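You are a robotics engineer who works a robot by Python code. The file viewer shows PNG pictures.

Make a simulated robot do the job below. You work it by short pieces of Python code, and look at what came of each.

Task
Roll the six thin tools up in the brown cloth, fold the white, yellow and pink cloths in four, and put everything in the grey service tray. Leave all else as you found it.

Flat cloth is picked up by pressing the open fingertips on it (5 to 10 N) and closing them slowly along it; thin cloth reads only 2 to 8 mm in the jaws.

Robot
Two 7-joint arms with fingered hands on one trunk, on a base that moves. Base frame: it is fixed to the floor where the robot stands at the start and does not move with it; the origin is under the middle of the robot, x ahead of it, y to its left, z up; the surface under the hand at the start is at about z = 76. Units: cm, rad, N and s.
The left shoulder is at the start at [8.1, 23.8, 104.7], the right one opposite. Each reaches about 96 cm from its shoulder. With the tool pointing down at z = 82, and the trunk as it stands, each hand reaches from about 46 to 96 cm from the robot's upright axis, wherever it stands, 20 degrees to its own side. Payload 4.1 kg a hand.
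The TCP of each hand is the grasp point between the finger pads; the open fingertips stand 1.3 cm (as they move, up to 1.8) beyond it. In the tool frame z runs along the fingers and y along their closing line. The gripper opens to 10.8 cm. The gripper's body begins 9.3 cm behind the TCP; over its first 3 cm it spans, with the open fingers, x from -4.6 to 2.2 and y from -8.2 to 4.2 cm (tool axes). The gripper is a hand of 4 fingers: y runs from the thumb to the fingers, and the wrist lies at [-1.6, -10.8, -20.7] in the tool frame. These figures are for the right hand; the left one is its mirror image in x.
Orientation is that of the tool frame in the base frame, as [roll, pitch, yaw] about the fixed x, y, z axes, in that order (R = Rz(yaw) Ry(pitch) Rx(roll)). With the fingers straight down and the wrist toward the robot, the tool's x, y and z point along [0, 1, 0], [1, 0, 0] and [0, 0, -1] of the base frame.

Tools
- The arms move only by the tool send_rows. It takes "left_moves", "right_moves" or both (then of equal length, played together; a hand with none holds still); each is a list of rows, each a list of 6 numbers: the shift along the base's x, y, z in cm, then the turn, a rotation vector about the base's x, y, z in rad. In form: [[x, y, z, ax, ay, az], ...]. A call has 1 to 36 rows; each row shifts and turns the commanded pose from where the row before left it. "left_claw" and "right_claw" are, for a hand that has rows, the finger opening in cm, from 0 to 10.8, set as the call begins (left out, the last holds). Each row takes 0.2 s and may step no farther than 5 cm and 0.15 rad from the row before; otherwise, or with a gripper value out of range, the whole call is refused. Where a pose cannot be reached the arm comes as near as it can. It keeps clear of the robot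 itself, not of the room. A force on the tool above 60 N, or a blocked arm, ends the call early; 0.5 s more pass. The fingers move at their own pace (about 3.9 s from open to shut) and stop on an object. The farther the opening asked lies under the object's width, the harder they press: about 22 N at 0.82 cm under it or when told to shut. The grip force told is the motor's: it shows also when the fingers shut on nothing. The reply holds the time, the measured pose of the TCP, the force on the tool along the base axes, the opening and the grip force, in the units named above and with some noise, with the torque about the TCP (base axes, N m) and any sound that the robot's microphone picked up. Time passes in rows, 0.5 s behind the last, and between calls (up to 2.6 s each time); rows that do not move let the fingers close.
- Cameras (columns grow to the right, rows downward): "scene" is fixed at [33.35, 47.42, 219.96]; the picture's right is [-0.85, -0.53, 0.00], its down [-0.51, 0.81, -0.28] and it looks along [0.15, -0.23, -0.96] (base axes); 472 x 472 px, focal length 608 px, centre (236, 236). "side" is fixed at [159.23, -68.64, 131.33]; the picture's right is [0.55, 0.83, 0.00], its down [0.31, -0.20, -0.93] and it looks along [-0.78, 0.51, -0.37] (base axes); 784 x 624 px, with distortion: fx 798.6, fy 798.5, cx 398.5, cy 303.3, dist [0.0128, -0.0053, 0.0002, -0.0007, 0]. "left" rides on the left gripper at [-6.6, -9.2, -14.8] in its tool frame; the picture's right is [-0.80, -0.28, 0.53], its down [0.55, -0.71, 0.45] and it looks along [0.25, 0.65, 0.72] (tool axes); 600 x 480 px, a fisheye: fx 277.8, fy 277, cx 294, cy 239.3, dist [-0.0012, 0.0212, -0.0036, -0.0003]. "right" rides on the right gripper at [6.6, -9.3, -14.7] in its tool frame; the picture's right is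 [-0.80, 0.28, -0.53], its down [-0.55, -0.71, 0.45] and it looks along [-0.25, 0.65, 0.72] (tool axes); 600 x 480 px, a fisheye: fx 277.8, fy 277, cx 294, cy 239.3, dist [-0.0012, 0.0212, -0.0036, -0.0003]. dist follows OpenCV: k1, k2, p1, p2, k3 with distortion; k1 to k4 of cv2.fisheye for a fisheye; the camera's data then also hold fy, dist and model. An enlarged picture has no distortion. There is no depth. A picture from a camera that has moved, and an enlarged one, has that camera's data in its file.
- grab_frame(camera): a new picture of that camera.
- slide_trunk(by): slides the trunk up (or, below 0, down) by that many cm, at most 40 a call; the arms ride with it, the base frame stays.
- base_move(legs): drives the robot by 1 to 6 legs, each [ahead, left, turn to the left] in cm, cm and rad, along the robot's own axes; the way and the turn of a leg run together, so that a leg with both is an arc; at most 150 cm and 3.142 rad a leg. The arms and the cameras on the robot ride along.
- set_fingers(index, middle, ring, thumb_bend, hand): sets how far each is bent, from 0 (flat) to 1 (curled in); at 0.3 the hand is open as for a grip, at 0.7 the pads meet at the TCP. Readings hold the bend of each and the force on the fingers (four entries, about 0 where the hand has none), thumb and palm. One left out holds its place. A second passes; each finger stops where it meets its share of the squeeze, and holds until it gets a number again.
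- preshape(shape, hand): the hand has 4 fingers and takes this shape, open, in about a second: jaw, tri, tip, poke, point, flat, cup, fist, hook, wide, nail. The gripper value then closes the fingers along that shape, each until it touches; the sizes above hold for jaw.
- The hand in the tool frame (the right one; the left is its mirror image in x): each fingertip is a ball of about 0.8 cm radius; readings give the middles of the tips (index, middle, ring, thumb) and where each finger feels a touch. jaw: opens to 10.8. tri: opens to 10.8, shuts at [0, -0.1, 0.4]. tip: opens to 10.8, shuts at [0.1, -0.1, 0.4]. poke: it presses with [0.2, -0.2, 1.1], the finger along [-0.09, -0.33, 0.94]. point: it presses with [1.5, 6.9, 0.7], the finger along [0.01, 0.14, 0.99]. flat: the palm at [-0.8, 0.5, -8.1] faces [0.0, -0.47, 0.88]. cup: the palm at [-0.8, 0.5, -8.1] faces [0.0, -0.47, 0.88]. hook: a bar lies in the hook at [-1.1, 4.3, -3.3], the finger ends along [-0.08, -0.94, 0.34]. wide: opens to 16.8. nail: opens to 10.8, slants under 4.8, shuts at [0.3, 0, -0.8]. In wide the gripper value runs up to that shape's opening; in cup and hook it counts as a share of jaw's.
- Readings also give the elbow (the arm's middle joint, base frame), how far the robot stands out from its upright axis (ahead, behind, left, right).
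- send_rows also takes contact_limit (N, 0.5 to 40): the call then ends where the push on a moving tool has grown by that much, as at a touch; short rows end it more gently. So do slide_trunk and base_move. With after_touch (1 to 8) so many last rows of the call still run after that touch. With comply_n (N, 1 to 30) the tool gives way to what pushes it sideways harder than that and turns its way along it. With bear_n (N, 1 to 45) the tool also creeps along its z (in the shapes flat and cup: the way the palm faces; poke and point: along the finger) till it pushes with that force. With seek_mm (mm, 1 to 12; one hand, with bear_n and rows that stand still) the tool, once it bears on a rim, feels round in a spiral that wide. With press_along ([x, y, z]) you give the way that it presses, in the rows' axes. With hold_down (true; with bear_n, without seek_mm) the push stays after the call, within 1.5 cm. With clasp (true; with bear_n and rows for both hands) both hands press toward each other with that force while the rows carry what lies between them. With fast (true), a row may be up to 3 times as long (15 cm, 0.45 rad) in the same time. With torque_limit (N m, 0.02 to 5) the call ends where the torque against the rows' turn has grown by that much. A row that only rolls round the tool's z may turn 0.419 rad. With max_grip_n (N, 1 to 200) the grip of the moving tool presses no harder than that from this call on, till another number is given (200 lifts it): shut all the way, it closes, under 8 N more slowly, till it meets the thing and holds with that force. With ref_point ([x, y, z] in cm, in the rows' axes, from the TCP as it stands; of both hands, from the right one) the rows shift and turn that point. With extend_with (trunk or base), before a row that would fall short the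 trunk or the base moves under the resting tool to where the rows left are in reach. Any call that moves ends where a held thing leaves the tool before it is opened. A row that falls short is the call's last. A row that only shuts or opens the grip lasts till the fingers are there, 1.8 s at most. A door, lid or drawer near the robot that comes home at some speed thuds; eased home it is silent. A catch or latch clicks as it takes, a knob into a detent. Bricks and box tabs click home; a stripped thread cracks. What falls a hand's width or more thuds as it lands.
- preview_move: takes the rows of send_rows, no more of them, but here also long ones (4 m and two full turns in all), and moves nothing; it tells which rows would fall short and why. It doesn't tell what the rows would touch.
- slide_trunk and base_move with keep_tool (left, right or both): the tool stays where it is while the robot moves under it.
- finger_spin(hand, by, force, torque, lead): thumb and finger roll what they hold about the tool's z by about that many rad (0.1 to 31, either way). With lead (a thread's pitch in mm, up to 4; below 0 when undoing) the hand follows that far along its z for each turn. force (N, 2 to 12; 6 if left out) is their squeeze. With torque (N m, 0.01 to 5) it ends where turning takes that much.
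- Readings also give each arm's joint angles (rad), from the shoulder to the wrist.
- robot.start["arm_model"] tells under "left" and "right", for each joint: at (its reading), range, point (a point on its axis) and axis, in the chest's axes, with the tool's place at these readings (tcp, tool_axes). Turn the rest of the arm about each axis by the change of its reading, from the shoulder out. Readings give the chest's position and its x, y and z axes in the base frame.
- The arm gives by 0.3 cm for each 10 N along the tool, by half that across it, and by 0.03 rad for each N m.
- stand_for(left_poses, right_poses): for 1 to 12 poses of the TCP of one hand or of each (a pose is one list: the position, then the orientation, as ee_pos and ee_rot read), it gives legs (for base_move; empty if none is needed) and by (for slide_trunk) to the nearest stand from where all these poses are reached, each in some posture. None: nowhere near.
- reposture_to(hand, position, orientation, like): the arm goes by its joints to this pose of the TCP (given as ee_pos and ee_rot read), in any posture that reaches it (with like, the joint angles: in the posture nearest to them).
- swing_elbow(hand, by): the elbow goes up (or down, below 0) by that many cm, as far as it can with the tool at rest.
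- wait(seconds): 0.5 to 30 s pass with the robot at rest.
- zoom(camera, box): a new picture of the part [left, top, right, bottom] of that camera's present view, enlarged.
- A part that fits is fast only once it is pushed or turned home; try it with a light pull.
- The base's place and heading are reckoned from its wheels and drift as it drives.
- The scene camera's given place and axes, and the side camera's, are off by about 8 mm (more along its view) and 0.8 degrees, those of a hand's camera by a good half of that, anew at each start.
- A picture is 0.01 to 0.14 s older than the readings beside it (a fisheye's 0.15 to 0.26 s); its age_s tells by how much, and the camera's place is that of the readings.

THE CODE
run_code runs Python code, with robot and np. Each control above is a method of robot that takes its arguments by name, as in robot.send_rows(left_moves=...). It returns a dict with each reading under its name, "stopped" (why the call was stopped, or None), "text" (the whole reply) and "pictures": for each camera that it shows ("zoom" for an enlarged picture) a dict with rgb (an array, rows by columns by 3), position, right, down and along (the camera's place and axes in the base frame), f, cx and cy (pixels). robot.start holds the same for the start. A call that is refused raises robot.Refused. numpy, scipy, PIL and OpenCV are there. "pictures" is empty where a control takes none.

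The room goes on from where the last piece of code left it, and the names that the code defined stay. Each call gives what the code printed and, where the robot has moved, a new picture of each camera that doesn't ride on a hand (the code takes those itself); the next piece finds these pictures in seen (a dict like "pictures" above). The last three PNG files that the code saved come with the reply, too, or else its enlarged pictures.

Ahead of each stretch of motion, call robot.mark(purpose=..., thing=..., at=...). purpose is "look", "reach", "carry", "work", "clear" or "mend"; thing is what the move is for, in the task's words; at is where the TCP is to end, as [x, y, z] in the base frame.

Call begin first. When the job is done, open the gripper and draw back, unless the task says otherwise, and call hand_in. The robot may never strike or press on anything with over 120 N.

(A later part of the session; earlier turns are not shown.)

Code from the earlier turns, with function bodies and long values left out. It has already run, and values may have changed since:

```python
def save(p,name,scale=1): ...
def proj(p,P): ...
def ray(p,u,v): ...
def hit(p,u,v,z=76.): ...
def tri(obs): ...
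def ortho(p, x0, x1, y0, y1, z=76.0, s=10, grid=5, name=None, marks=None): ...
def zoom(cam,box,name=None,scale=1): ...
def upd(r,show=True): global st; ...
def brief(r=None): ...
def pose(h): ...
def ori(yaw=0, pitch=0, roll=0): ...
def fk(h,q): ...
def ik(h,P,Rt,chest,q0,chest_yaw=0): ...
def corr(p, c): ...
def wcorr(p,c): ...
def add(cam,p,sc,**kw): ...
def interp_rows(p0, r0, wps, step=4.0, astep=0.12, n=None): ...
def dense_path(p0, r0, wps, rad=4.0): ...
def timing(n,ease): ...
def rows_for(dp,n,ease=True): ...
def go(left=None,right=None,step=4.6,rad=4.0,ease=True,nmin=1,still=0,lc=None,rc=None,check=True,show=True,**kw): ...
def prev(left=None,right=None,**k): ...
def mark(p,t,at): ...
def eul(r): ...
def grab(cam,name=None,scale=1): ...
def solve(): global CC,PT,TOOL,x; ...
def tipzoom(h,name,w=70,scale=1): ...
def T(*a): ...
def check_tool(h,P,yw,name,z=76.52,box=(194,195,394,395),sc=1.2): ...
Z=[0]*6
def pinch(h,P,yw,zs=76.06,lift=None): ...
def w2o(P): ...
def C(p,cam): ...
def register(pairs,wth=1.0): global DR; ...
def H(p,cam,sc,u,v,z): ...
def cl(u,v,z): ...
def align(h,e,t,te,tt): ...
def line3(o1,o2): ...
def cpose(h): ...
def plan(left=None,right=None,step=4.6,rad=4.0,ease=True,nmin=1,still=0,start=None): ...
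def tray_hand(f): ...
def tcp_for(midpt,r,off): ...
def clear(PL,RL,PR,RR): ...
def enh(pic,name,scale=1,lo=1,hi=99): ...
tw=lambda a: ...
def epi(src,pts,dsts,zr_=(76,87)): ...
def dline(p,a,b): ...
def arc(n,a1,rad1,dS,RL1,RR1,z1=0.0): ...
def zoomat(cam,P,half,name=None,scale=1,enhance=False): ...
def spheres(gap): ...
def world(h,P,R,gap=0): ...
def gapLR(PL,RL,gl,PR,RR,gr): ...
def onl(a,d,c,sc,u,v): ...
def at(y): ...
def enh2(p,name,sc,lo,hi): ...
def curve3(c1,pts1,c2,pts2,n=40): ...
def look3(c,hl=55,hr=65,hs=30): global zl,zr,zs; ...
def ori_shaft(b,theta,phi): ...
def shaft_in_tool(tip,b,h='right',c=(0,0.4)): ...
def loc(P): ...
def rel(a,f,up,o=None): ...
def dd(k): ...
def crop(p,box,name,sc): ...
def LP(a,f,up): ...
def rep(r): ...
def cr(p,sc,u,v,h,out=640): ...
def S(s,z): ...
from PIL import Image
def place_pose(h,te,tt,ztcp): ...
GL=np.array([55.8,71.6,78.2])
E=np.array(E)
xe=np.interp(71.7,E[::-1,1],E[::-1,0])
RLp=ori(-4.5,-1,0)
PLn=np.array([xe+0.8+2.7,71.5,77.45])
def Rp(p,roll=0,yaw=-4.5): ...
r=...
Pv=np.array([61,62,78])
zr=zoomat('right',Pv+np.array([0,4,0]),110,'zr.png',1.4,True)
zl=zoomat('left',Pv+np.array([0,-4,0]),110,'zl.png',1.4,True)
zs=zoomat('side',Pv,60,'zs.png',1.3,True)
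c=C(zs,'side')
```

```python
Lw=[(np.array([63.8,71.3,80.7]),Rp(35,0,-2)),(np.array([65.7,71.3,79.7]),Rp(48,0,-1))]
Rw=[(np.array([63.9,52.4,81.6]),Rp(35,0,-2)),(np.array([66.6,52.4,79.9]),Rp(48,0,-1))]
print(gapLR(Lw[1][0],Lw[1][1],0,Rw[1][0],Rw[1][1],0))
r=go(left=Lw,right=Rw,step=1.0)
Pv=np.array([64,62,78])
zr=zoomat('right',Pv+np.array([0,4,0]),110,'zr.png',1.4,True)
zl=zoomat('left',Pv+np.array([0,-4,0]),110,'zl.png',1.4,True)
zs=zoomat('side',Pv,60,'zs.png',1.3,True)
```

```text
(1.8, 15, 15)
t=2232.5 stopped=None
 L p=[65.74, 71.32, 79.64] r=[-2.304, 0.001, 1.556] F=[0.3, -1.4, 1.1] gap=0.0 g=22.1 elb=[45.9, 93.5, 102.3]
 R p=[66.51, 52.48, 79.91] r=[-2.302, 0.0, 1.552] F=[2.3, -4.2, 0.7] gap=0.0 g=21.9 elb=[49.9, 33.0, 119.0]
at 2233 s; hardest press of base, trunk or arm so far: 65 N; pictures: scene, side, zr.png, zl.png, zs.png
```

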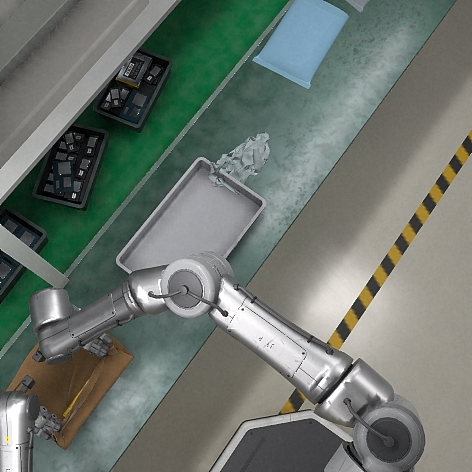

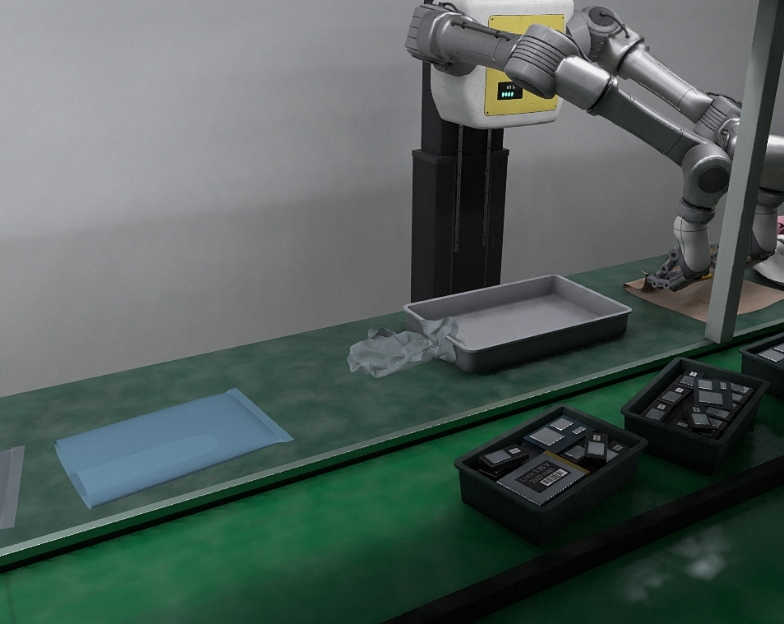

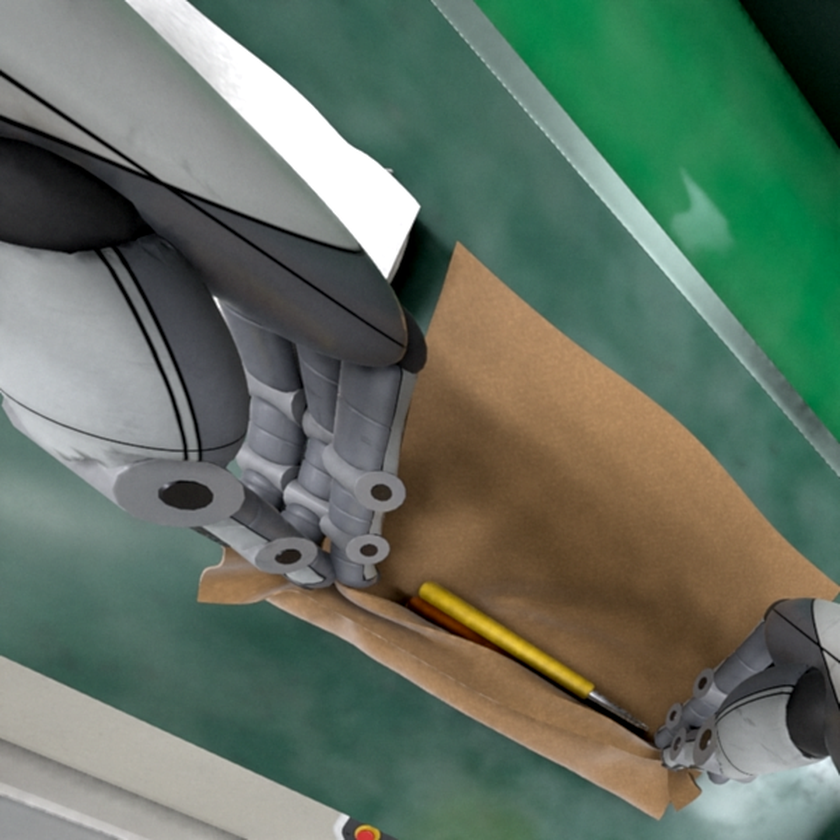

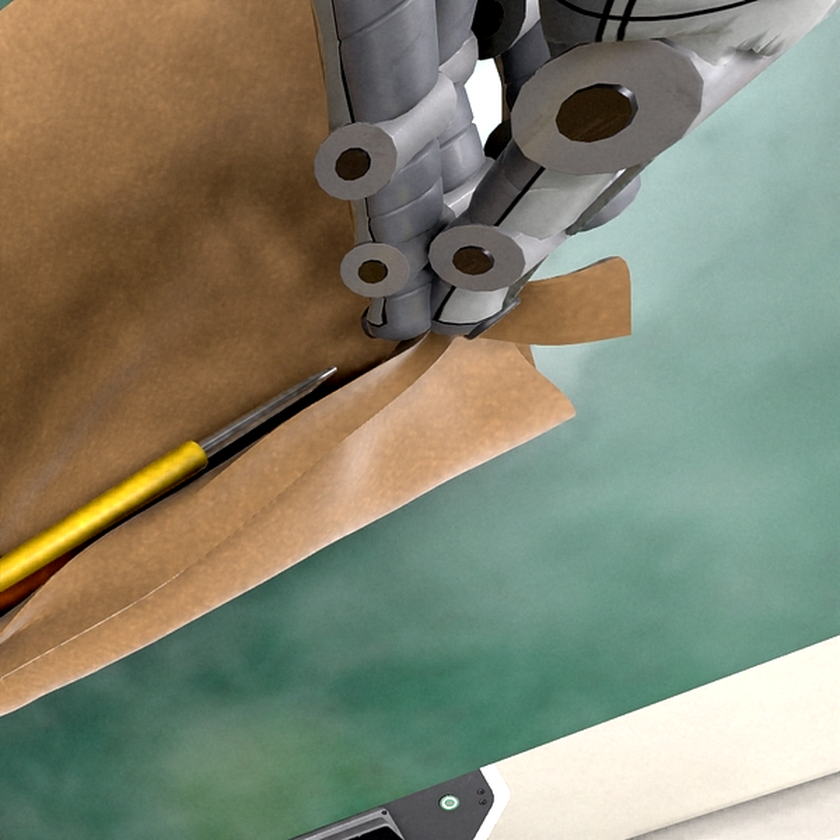

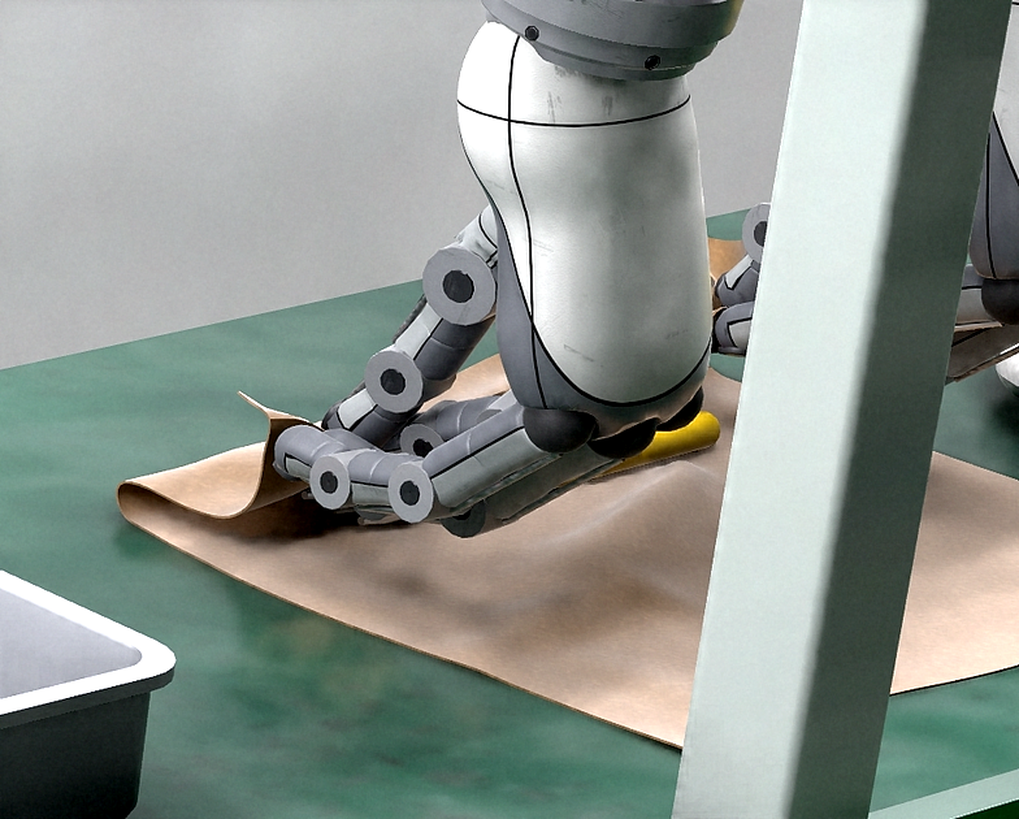

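```python
gl=grab('left','gl.png',1.0); gr=grab('right','gr.png',1.0)
print('yellow end',T(('right',zr,1.4,422,589),('side',zs,1.3,717,428)),'tip',T(('right',zr,1.4,655,735),('left',zl,1.4,336,370)),'sh',T(('right',zr,1.4,591,692),('left',zl,1.4,202,455)))
print('crease R',T(('left',zl,1.4,577,413),('side',zs,1.3,119,495),('right',zr,1.4,660,820)))
o1=ortho(C(gl,'left'),54,74,46,80,77.6,18,2,'o1.png'); o2=ortho(C(gr,'right'),54,74,46,80,77.6,18,2,'o2.png')
Image.fromarray(np.vstack([np.array(Image.open('o1.png').convert('RGB')),np.array(Image.open('o2.png').convert('RGB'))])).resize((918,1080)).save('o.png')
z1=zoomat('left',np.array([63.5,65,78]),90,'z1.png',1.4,True)
z2=zoomat('right',np.array([63.5,60,78]),90,'z2.png',1.4,True)
```

```text
yellow end (array([65.62, 69.27, 76.58]), array([0.04, 0.04])) tip (array([64.75, 52.96, 74.62]), array([0.02, 0.02])) sh (array([65.42, 58.55, 76.54]), array([0.16, 0.16]))
crease R (array([60.26, 49.56, 76.76]), array([0.13, 0.16, 0.03]))
at 2233 s; hardest press of base, trunk or arm so far: 65 N; pictures: o.png, z1.png, z2.png
```

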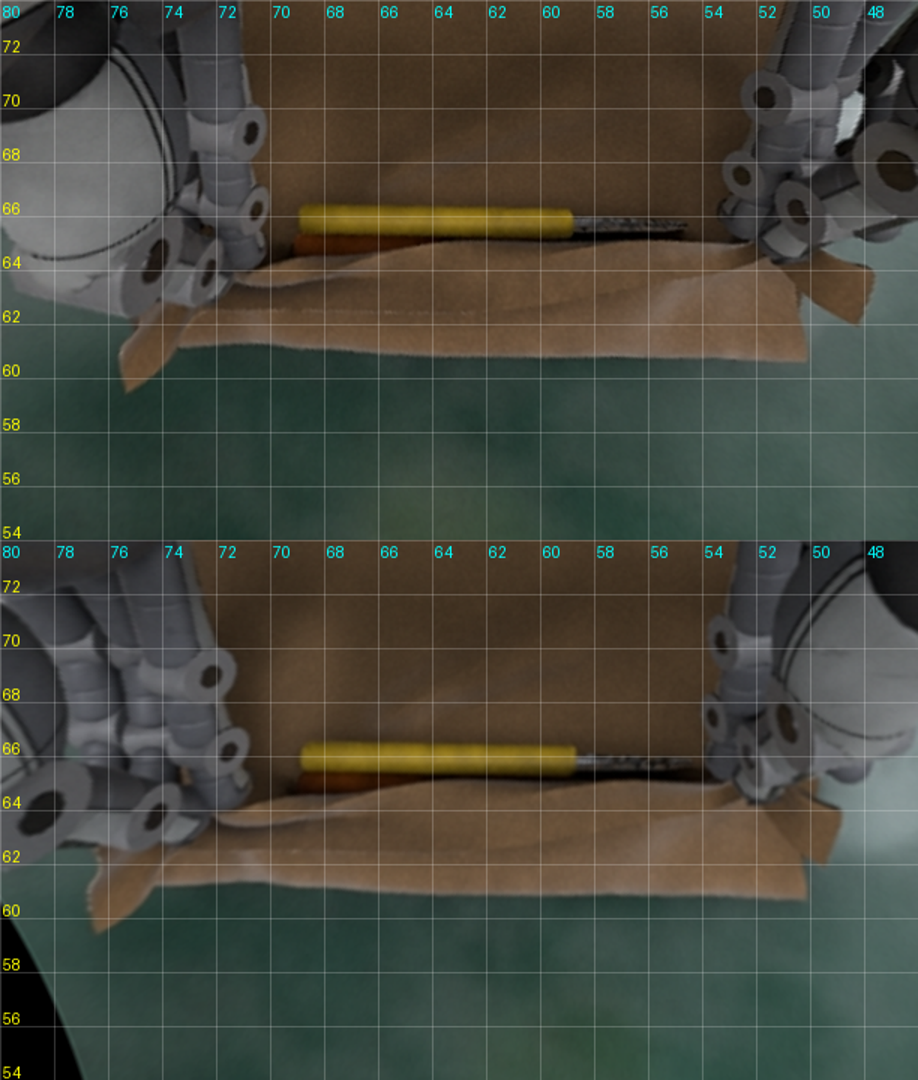

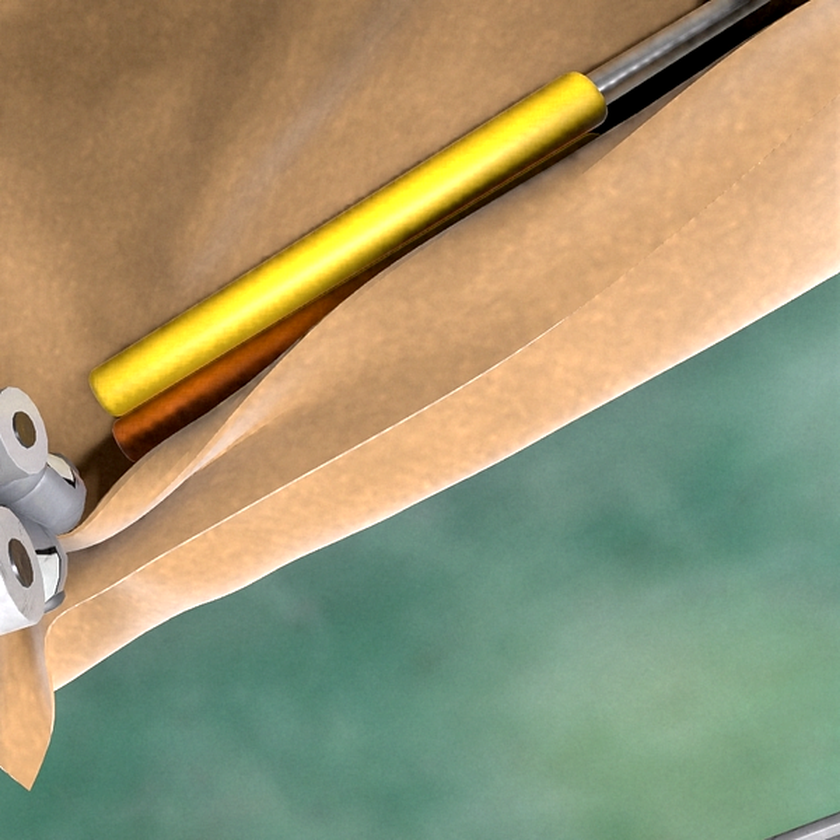

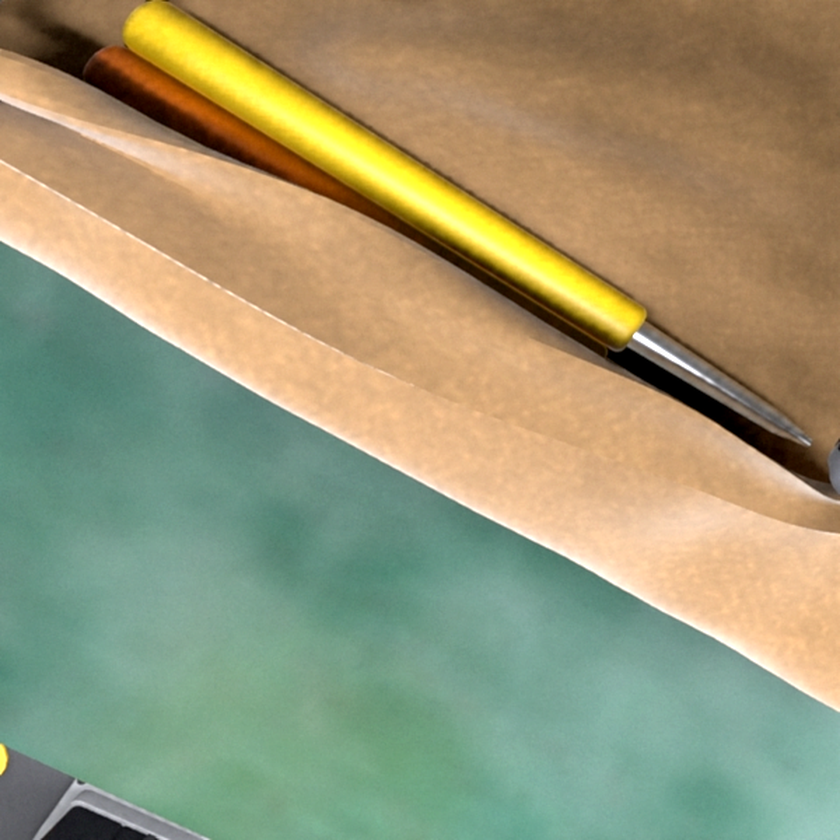

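```python
pl,Rl=cpose('left'); pr,Rr=cpose('right')
r=go(left=[(pl+np.array([1.5,0,0.1]),None)],right=[(pr+np.array([0.9,0,0.1]),None)],step=0.7,show=False)
mark('clear','brown cloth',pr+np.array([3,0,4]))
r=robot.send_rows(left_moves=[[0.1,0,0.15,0,0,0]]*4,right_moves=[[0.1,0,0.15,0,0,0]]*4,left_claw=2.6,right_claw=2.6); upd(r,False)
pl,Rl=cpose('left'); pr,Rr=cpose('right')
r=go(left=[(pl+np.array([2.0,0.3,0.5]),Rp(40,0,-1)),(pl+np.array([1.5,0.3,4.5]),Rp(15,0,-1))],right=[(pr+np.array([2.0,0,0.5]),Rp(40,0,-1)),(pr+np.array([1.0,0,4.5]),Rp(15,0,-1))],step=1.5)
Pv=np.array([64,62,78])
zr=zoomat('right',Pv+np.array([0,4,0]),120,'zr.png',1.4,True)
zl=zoomat('left',Pv+np.array([0,-4,0]),120,'zl.png',1.4,True)
zs=zoomat('side',Pv,60,'zs.png',1.3,True)
```

```text
t=2238.0 stopped=None
 L p=[69.06, 71.6, 84.86] r=[-2.876, -0.002, 1.556] F=[0.7, -0.1, -0.9] gap=2.53 g=0.1 elb=[43.0, 100.0, 102.0]
 R p=[68.83, 52.46, 85.11] r=[-2.878, -0.002, 1.555] F=[2.2, -2.9, -0.5] gap=2.51 g=0.0 elb=[48.4, 28.3, 129.4]
at 2238 s; hardest press of base, trunk or arm so far: 65 N; pictures: scene, side, zr.png, zl.png, zs.png
```

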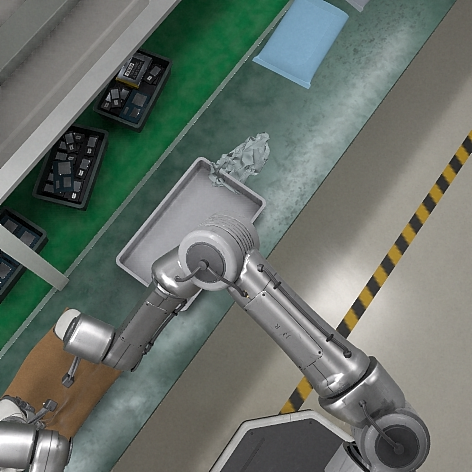

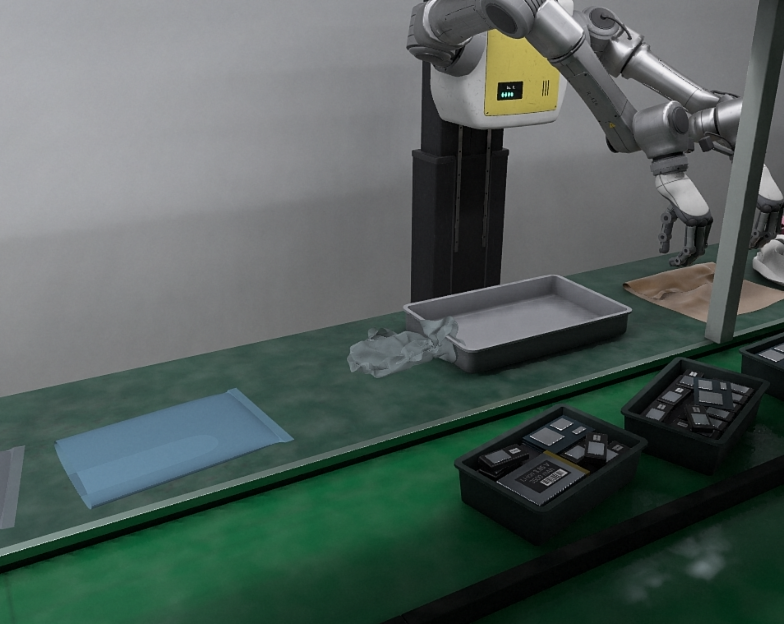

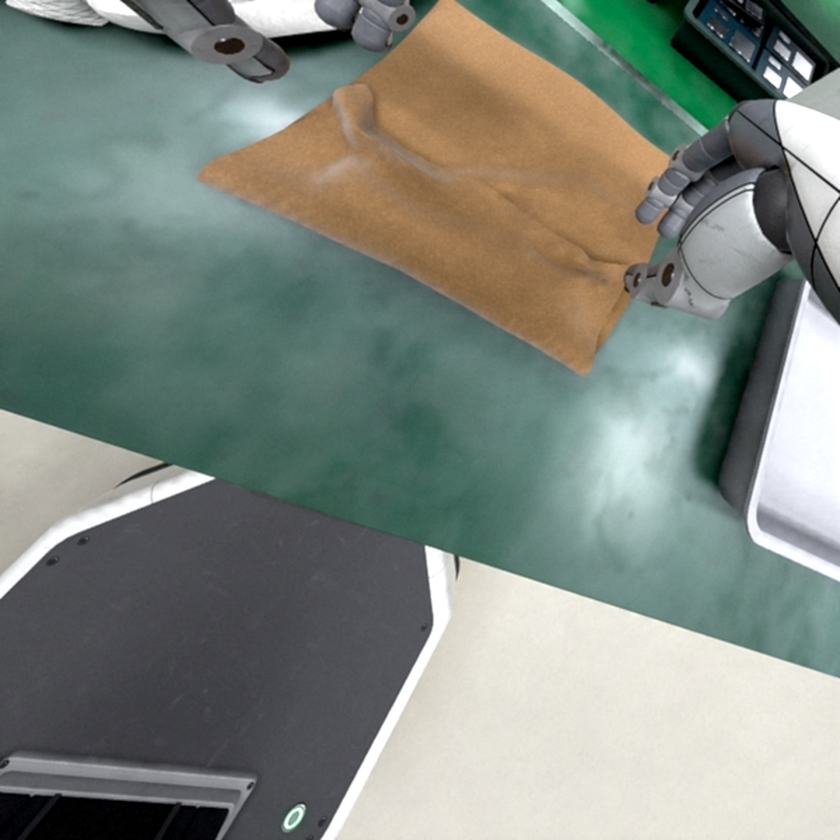

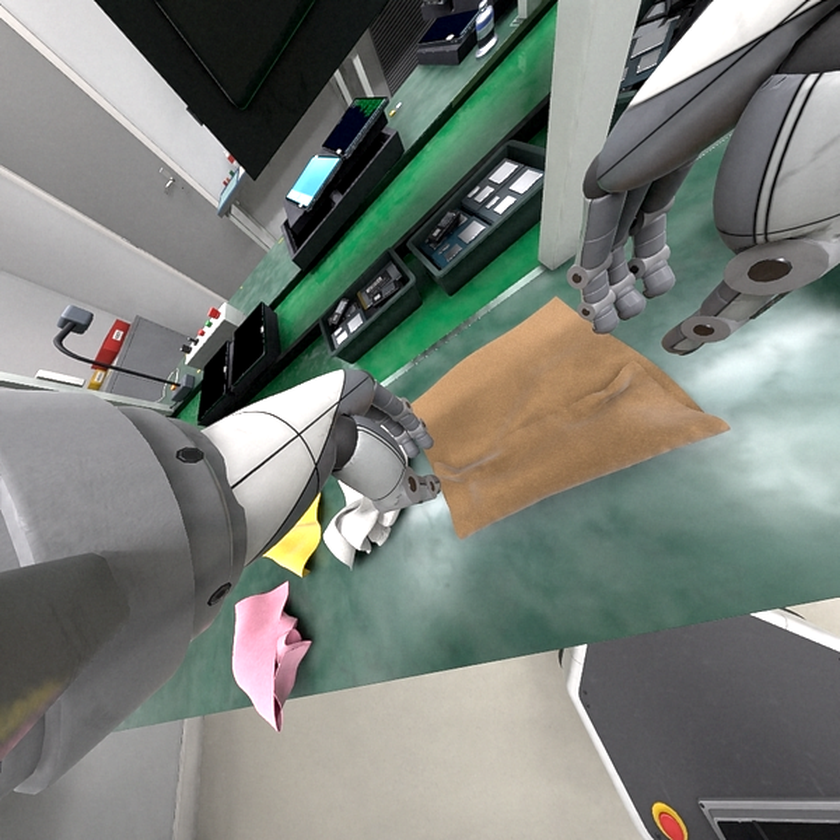

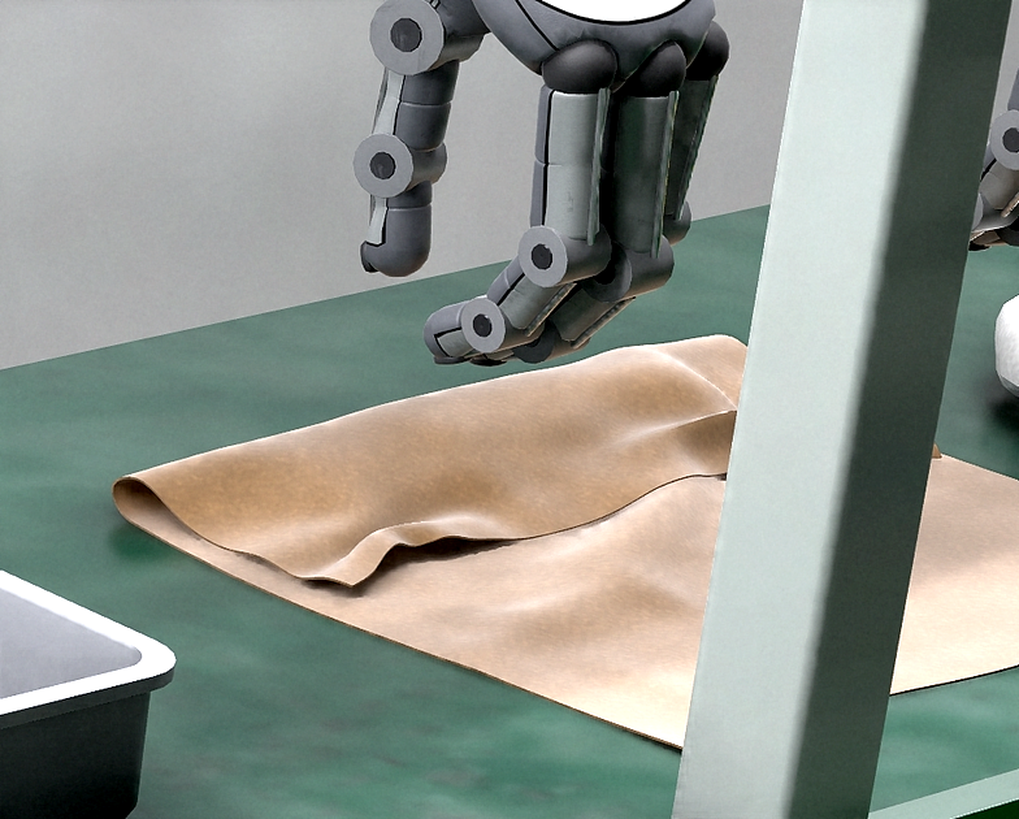

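```python
gl=grab('left','gl.png',1.0); gr=grab('right','gr.png',1.0)
def ortho2(x0,x1,y0,y1,z,s=18,g=2,name='o.png',stack='h',pics=None):
    pl_,pr_=pics if pics else (robot.grab_frame(camera='left')['pictures']['left'],robot.grab_frame(camera='right')['pictures']['right'])
    ortho(C(pl_,'left'),x0,x1,y0,y1,z,s,g,'/tmp/o1.png'); ortho(C(pr_,'right'),x0,x1,y0,y1,z,s,g,'/tmp/o2.png')
    A,B=[np.array(Image.open(n).convert('RGB')) for n in ('/tmp/o1.png','/tmp/o2.png')]
    Image.fromarray((np.hstack if stack=='h' else np.vstack)([A,B])).save(name)
z1=zoomat('right',np.array([66,63,77]),125,'z1.png',1.5,True)
z2=zoomat('left',np.array([66,60,77]),110,'z2.png',1.5,True)
ortho2(56,86,45,80,76.6,22,2,pics=(gl,gr))
c=C(zs,'side')
print('corner',H(zs,'side',1.3,353,585,76.6),'edge',H(zs,'side',1.3,530,538,76.6),H(zs,'side',1.3,640,497,77.0),'crease',H(zs,'side',1.3,115,492,76.7))
```

```text
corner [68.6243572  49.85282451 76.6       ] edge [68.80710738 56.98680355 76.6       ] [68.96490491 61.44733361 77.        ] crease [60.20789117 49.62017698 76.7       ]
at 2238 s; hardest press of base, trunk or arm so far: 65 N; pictures: o1.png, o2.png, o.png
```

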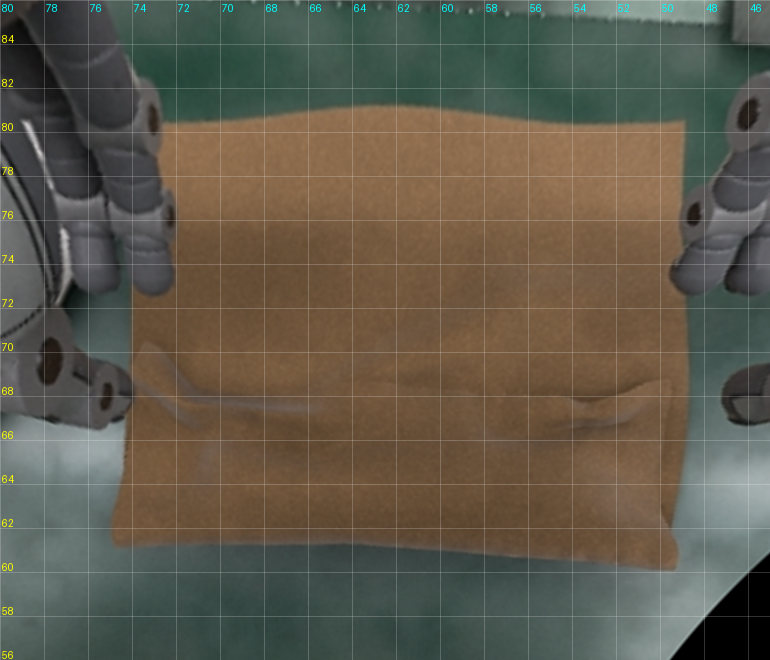

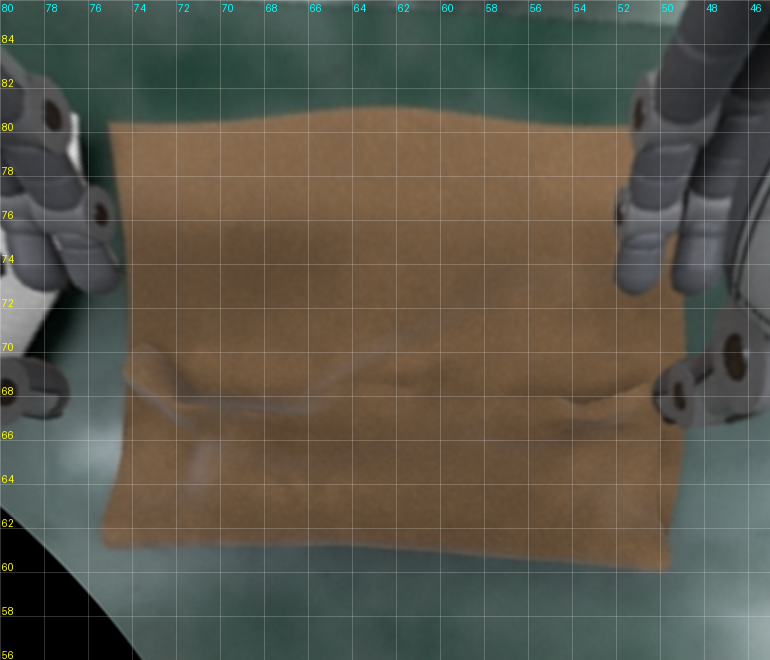

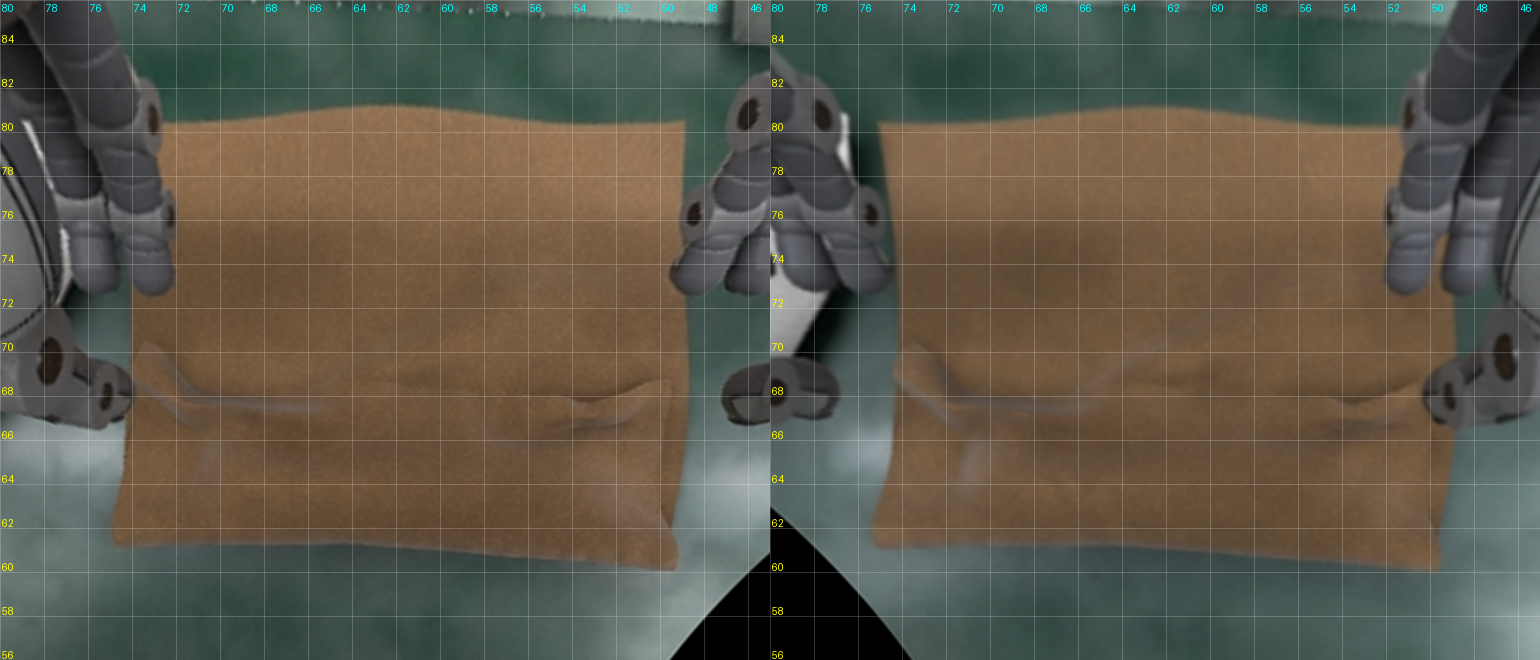

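```python
def cloth_pinch(hands,bear=9,lift=1.6):
    # hands: list of hand names already standing just over the cloth
    kw={h+'_moves':[Z]*4 for h in hands}
    r=robot.send_rows(bear_n=bear,**kw); upd(r,True)
    kw={h+'_moves':[Z]*8 for h in hands}; kw.update({h+'_claw':0 for h in hands})
    r=robot.send_rows(bear_n=bear-1,**kw); upd(r,True)
    print([r[h+'_fingertips'] for h in hands])
    if lift:
        kw={h+'_moves':[[0,0,lift/2,0,0,0]]*2 for h in hands}
        r=robot.send_rows(**kw); upd(r,True)
    return r
R1=ori(0,-1,0)
GL=np.array([76.9,71.2,77.45]); GR=np.array([76.9,52.8,77.45])
mark('reach','brown cloth',GR)
r=go(left=[(GL+np.array([-0.8,0,3]),R1),(GL,R1)],right=[(GR+np.array([-0.8,0,3]),R1),(GR,R1)],step=1.8,lc=3.9,rc=3.9)
mark('work','brown cloth',[57.5,53,78.8])
r=cloth_pinch(['left','right'])
zr=zoomat('right',GL+np.array([-1,-3,0]),75,'zr.png',1.3,True)
zl=zoomat('left',GR+np.array([-1,3,0]),75,'zl.png',1.3,True)
zs=zoomat('side',np.array([70,58,78]),70,'zs.png',1.3,True)
```

```text
t=2240.1 stopped=None
 L p=[76.91, 71.29, 77.43] r=[3.126, -0.003, 1.569] F=[0.1, 0.3, 1.4] gap=3.62 g=0.0 elb=[41.6, 97.3, 98.1]
 R p=[76.92, 52.75, 77.4] r=[3.126, 0.0, 1.572] F=[1.2, -1.1, -0.7] gap=3.53 g=0.1 elb=[49.3, 29.1, 119.0]
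t=2241.4 stopped=None
 L p=[76.94, 71.24, 77.35] r=[3.126, -0.003, 1.567] F=[0.6, 2.9, 9.7] gap=3.92 g=0.0 elb=[41.7, 97.1, 98.0]
 R p=[76.93, 52.76, 77.28] r=[3.129, 0.0, 1.573] F=[1.1, -2.1, 9.2] gap=3.87 g=0.1 elb=[49.4, 29.3, 118.7]
t=2245.7 stopped=None
 L p=[76.86, 71.17, 77.37] r=[3.126, -0.002, 1.567] F=[0.0, 0.1, 8.5] gap=0.0 g=21.6 elb=[41.6, 97.1, 98.0]
 R p=[76.79, 52.8, 77.19] r=[3.129, 0.0, 1.574] F=[-1.6, -2.4, 7.8] gap=0.0 g=21.5 elb=[49.3, 29.2, 118.6]
[[[-0.7, 0.09, 0.38], [0.76, -0.02, 0.46], [2.71, 0.06, 0.03], [-0.06, -1.03, 0.31]], [[0.92, -0.06, 0.27], [-0.81, -0.21, 0.29], [-2.89, 0.06, 0.03], [0.0, -1.36, 0.2]]]
t=2246.6 stopped=None
 L p=[76.89, 71.29, 78.62] r=[3.126, -0.003, 1.569] F=[1.9, 0.6, -1.0] gap=0.0 g=22.2 elb=[41.8, 97.4, 98.4]
 R p=[76.87, 52.82, 78.43] r=[3.126, 0.0, 1.573] F=[1.6, -1.3, -2.7] gap=0.0 g=22.0 elb=[49.3, 28.8, 119.6]
at 2247 s; hardest press of base, trunk or arm so far: 65 N; pictures: scene, side, zr.png, zl.png, zs.png
```

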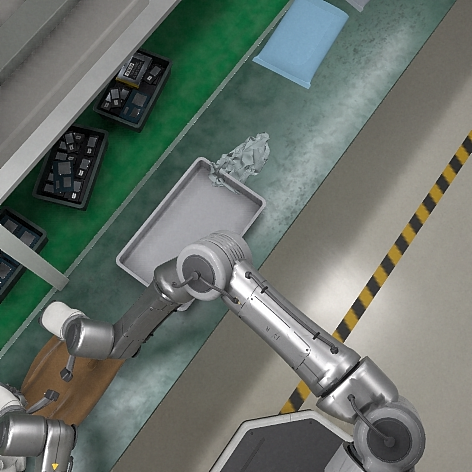

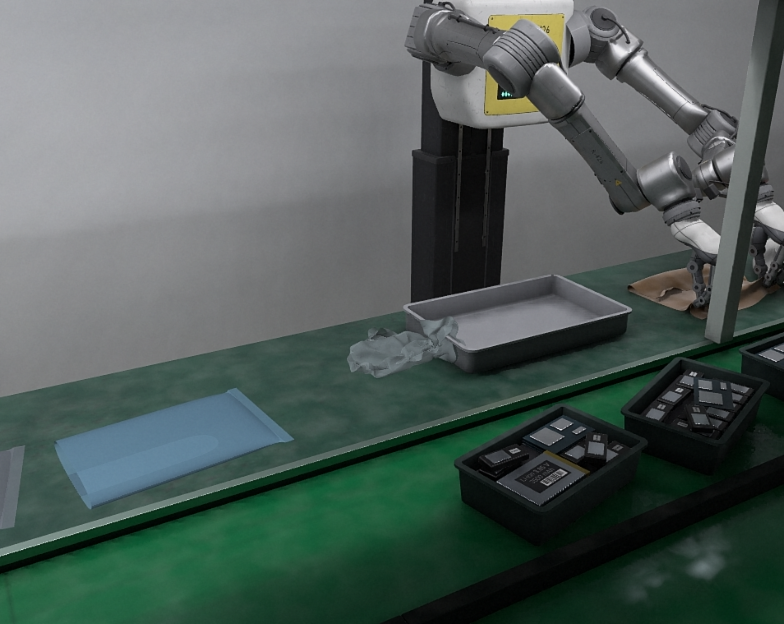

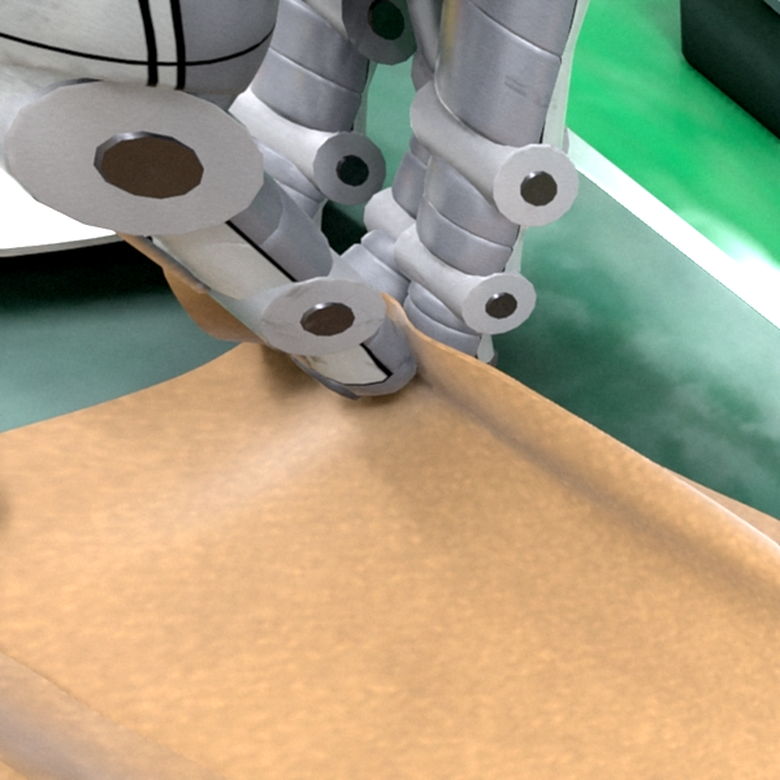

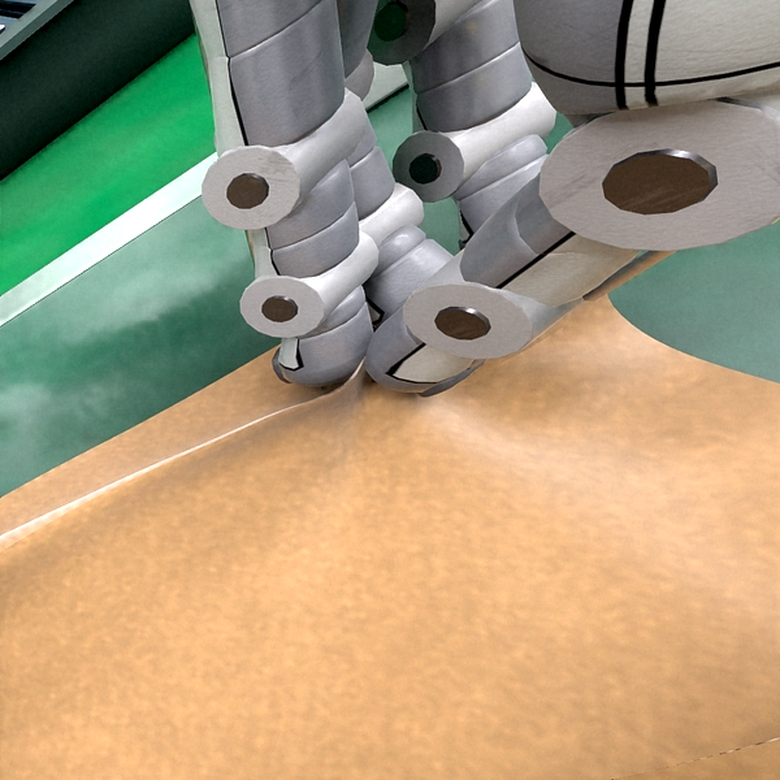

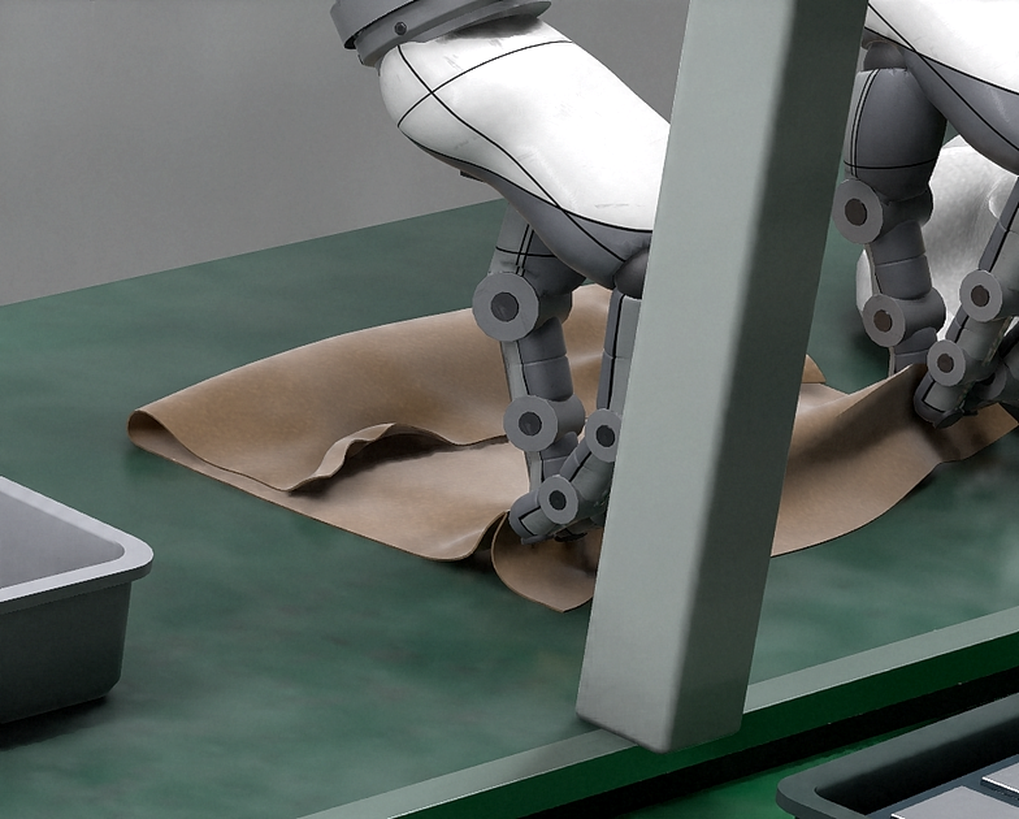

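```python
ortho2(56,84,45,80,76.8,18,2,name='o0.png')
Lw=[(np.array([75.6,71.3,81.6]),Rp(-5,0,0)),(np.array([72.3,71.3,85.0]),Rp(-10,0,0)),(np.array([68.0,71.3,86.6]),Rp(-15,0,0))]
Rw=[(p-np.array([0,18.7,0]),q) for p,q in Lw]
r=go(left=Lw,right=Rw,step=1.6)
Pv=np.array([66,62,79])
zr=zoomat('right',Pv+np.array([0,4,0]),110,'zr.png',1.4,True)
zs=zoomat('side',Pv+np.array([0,-3,1]),60,'zs.png',1.3,True)
```

```text
t=2249.9 stopped=None
 L p=[68.07, 71.25, 86.64] r=[2.876, 0.002, 1.57] F=[1.0, 0.1, -0.7] gap=0.0 g=22.1 elb=[37.1, 102.5, 96.7]
 R p=[68.01, 52.52, 86.56] r=[2.88, 0.003, 1.567] F=[1.8, -0.3, -1.2] gap=0.0 g=22.3 elb=[47.7, 23.2, 123.1]
at 2251 s; hardest press of base, trunk or arm so far: 65 N; pictures: scene, side, o0.png, zr.png, zs.png
```

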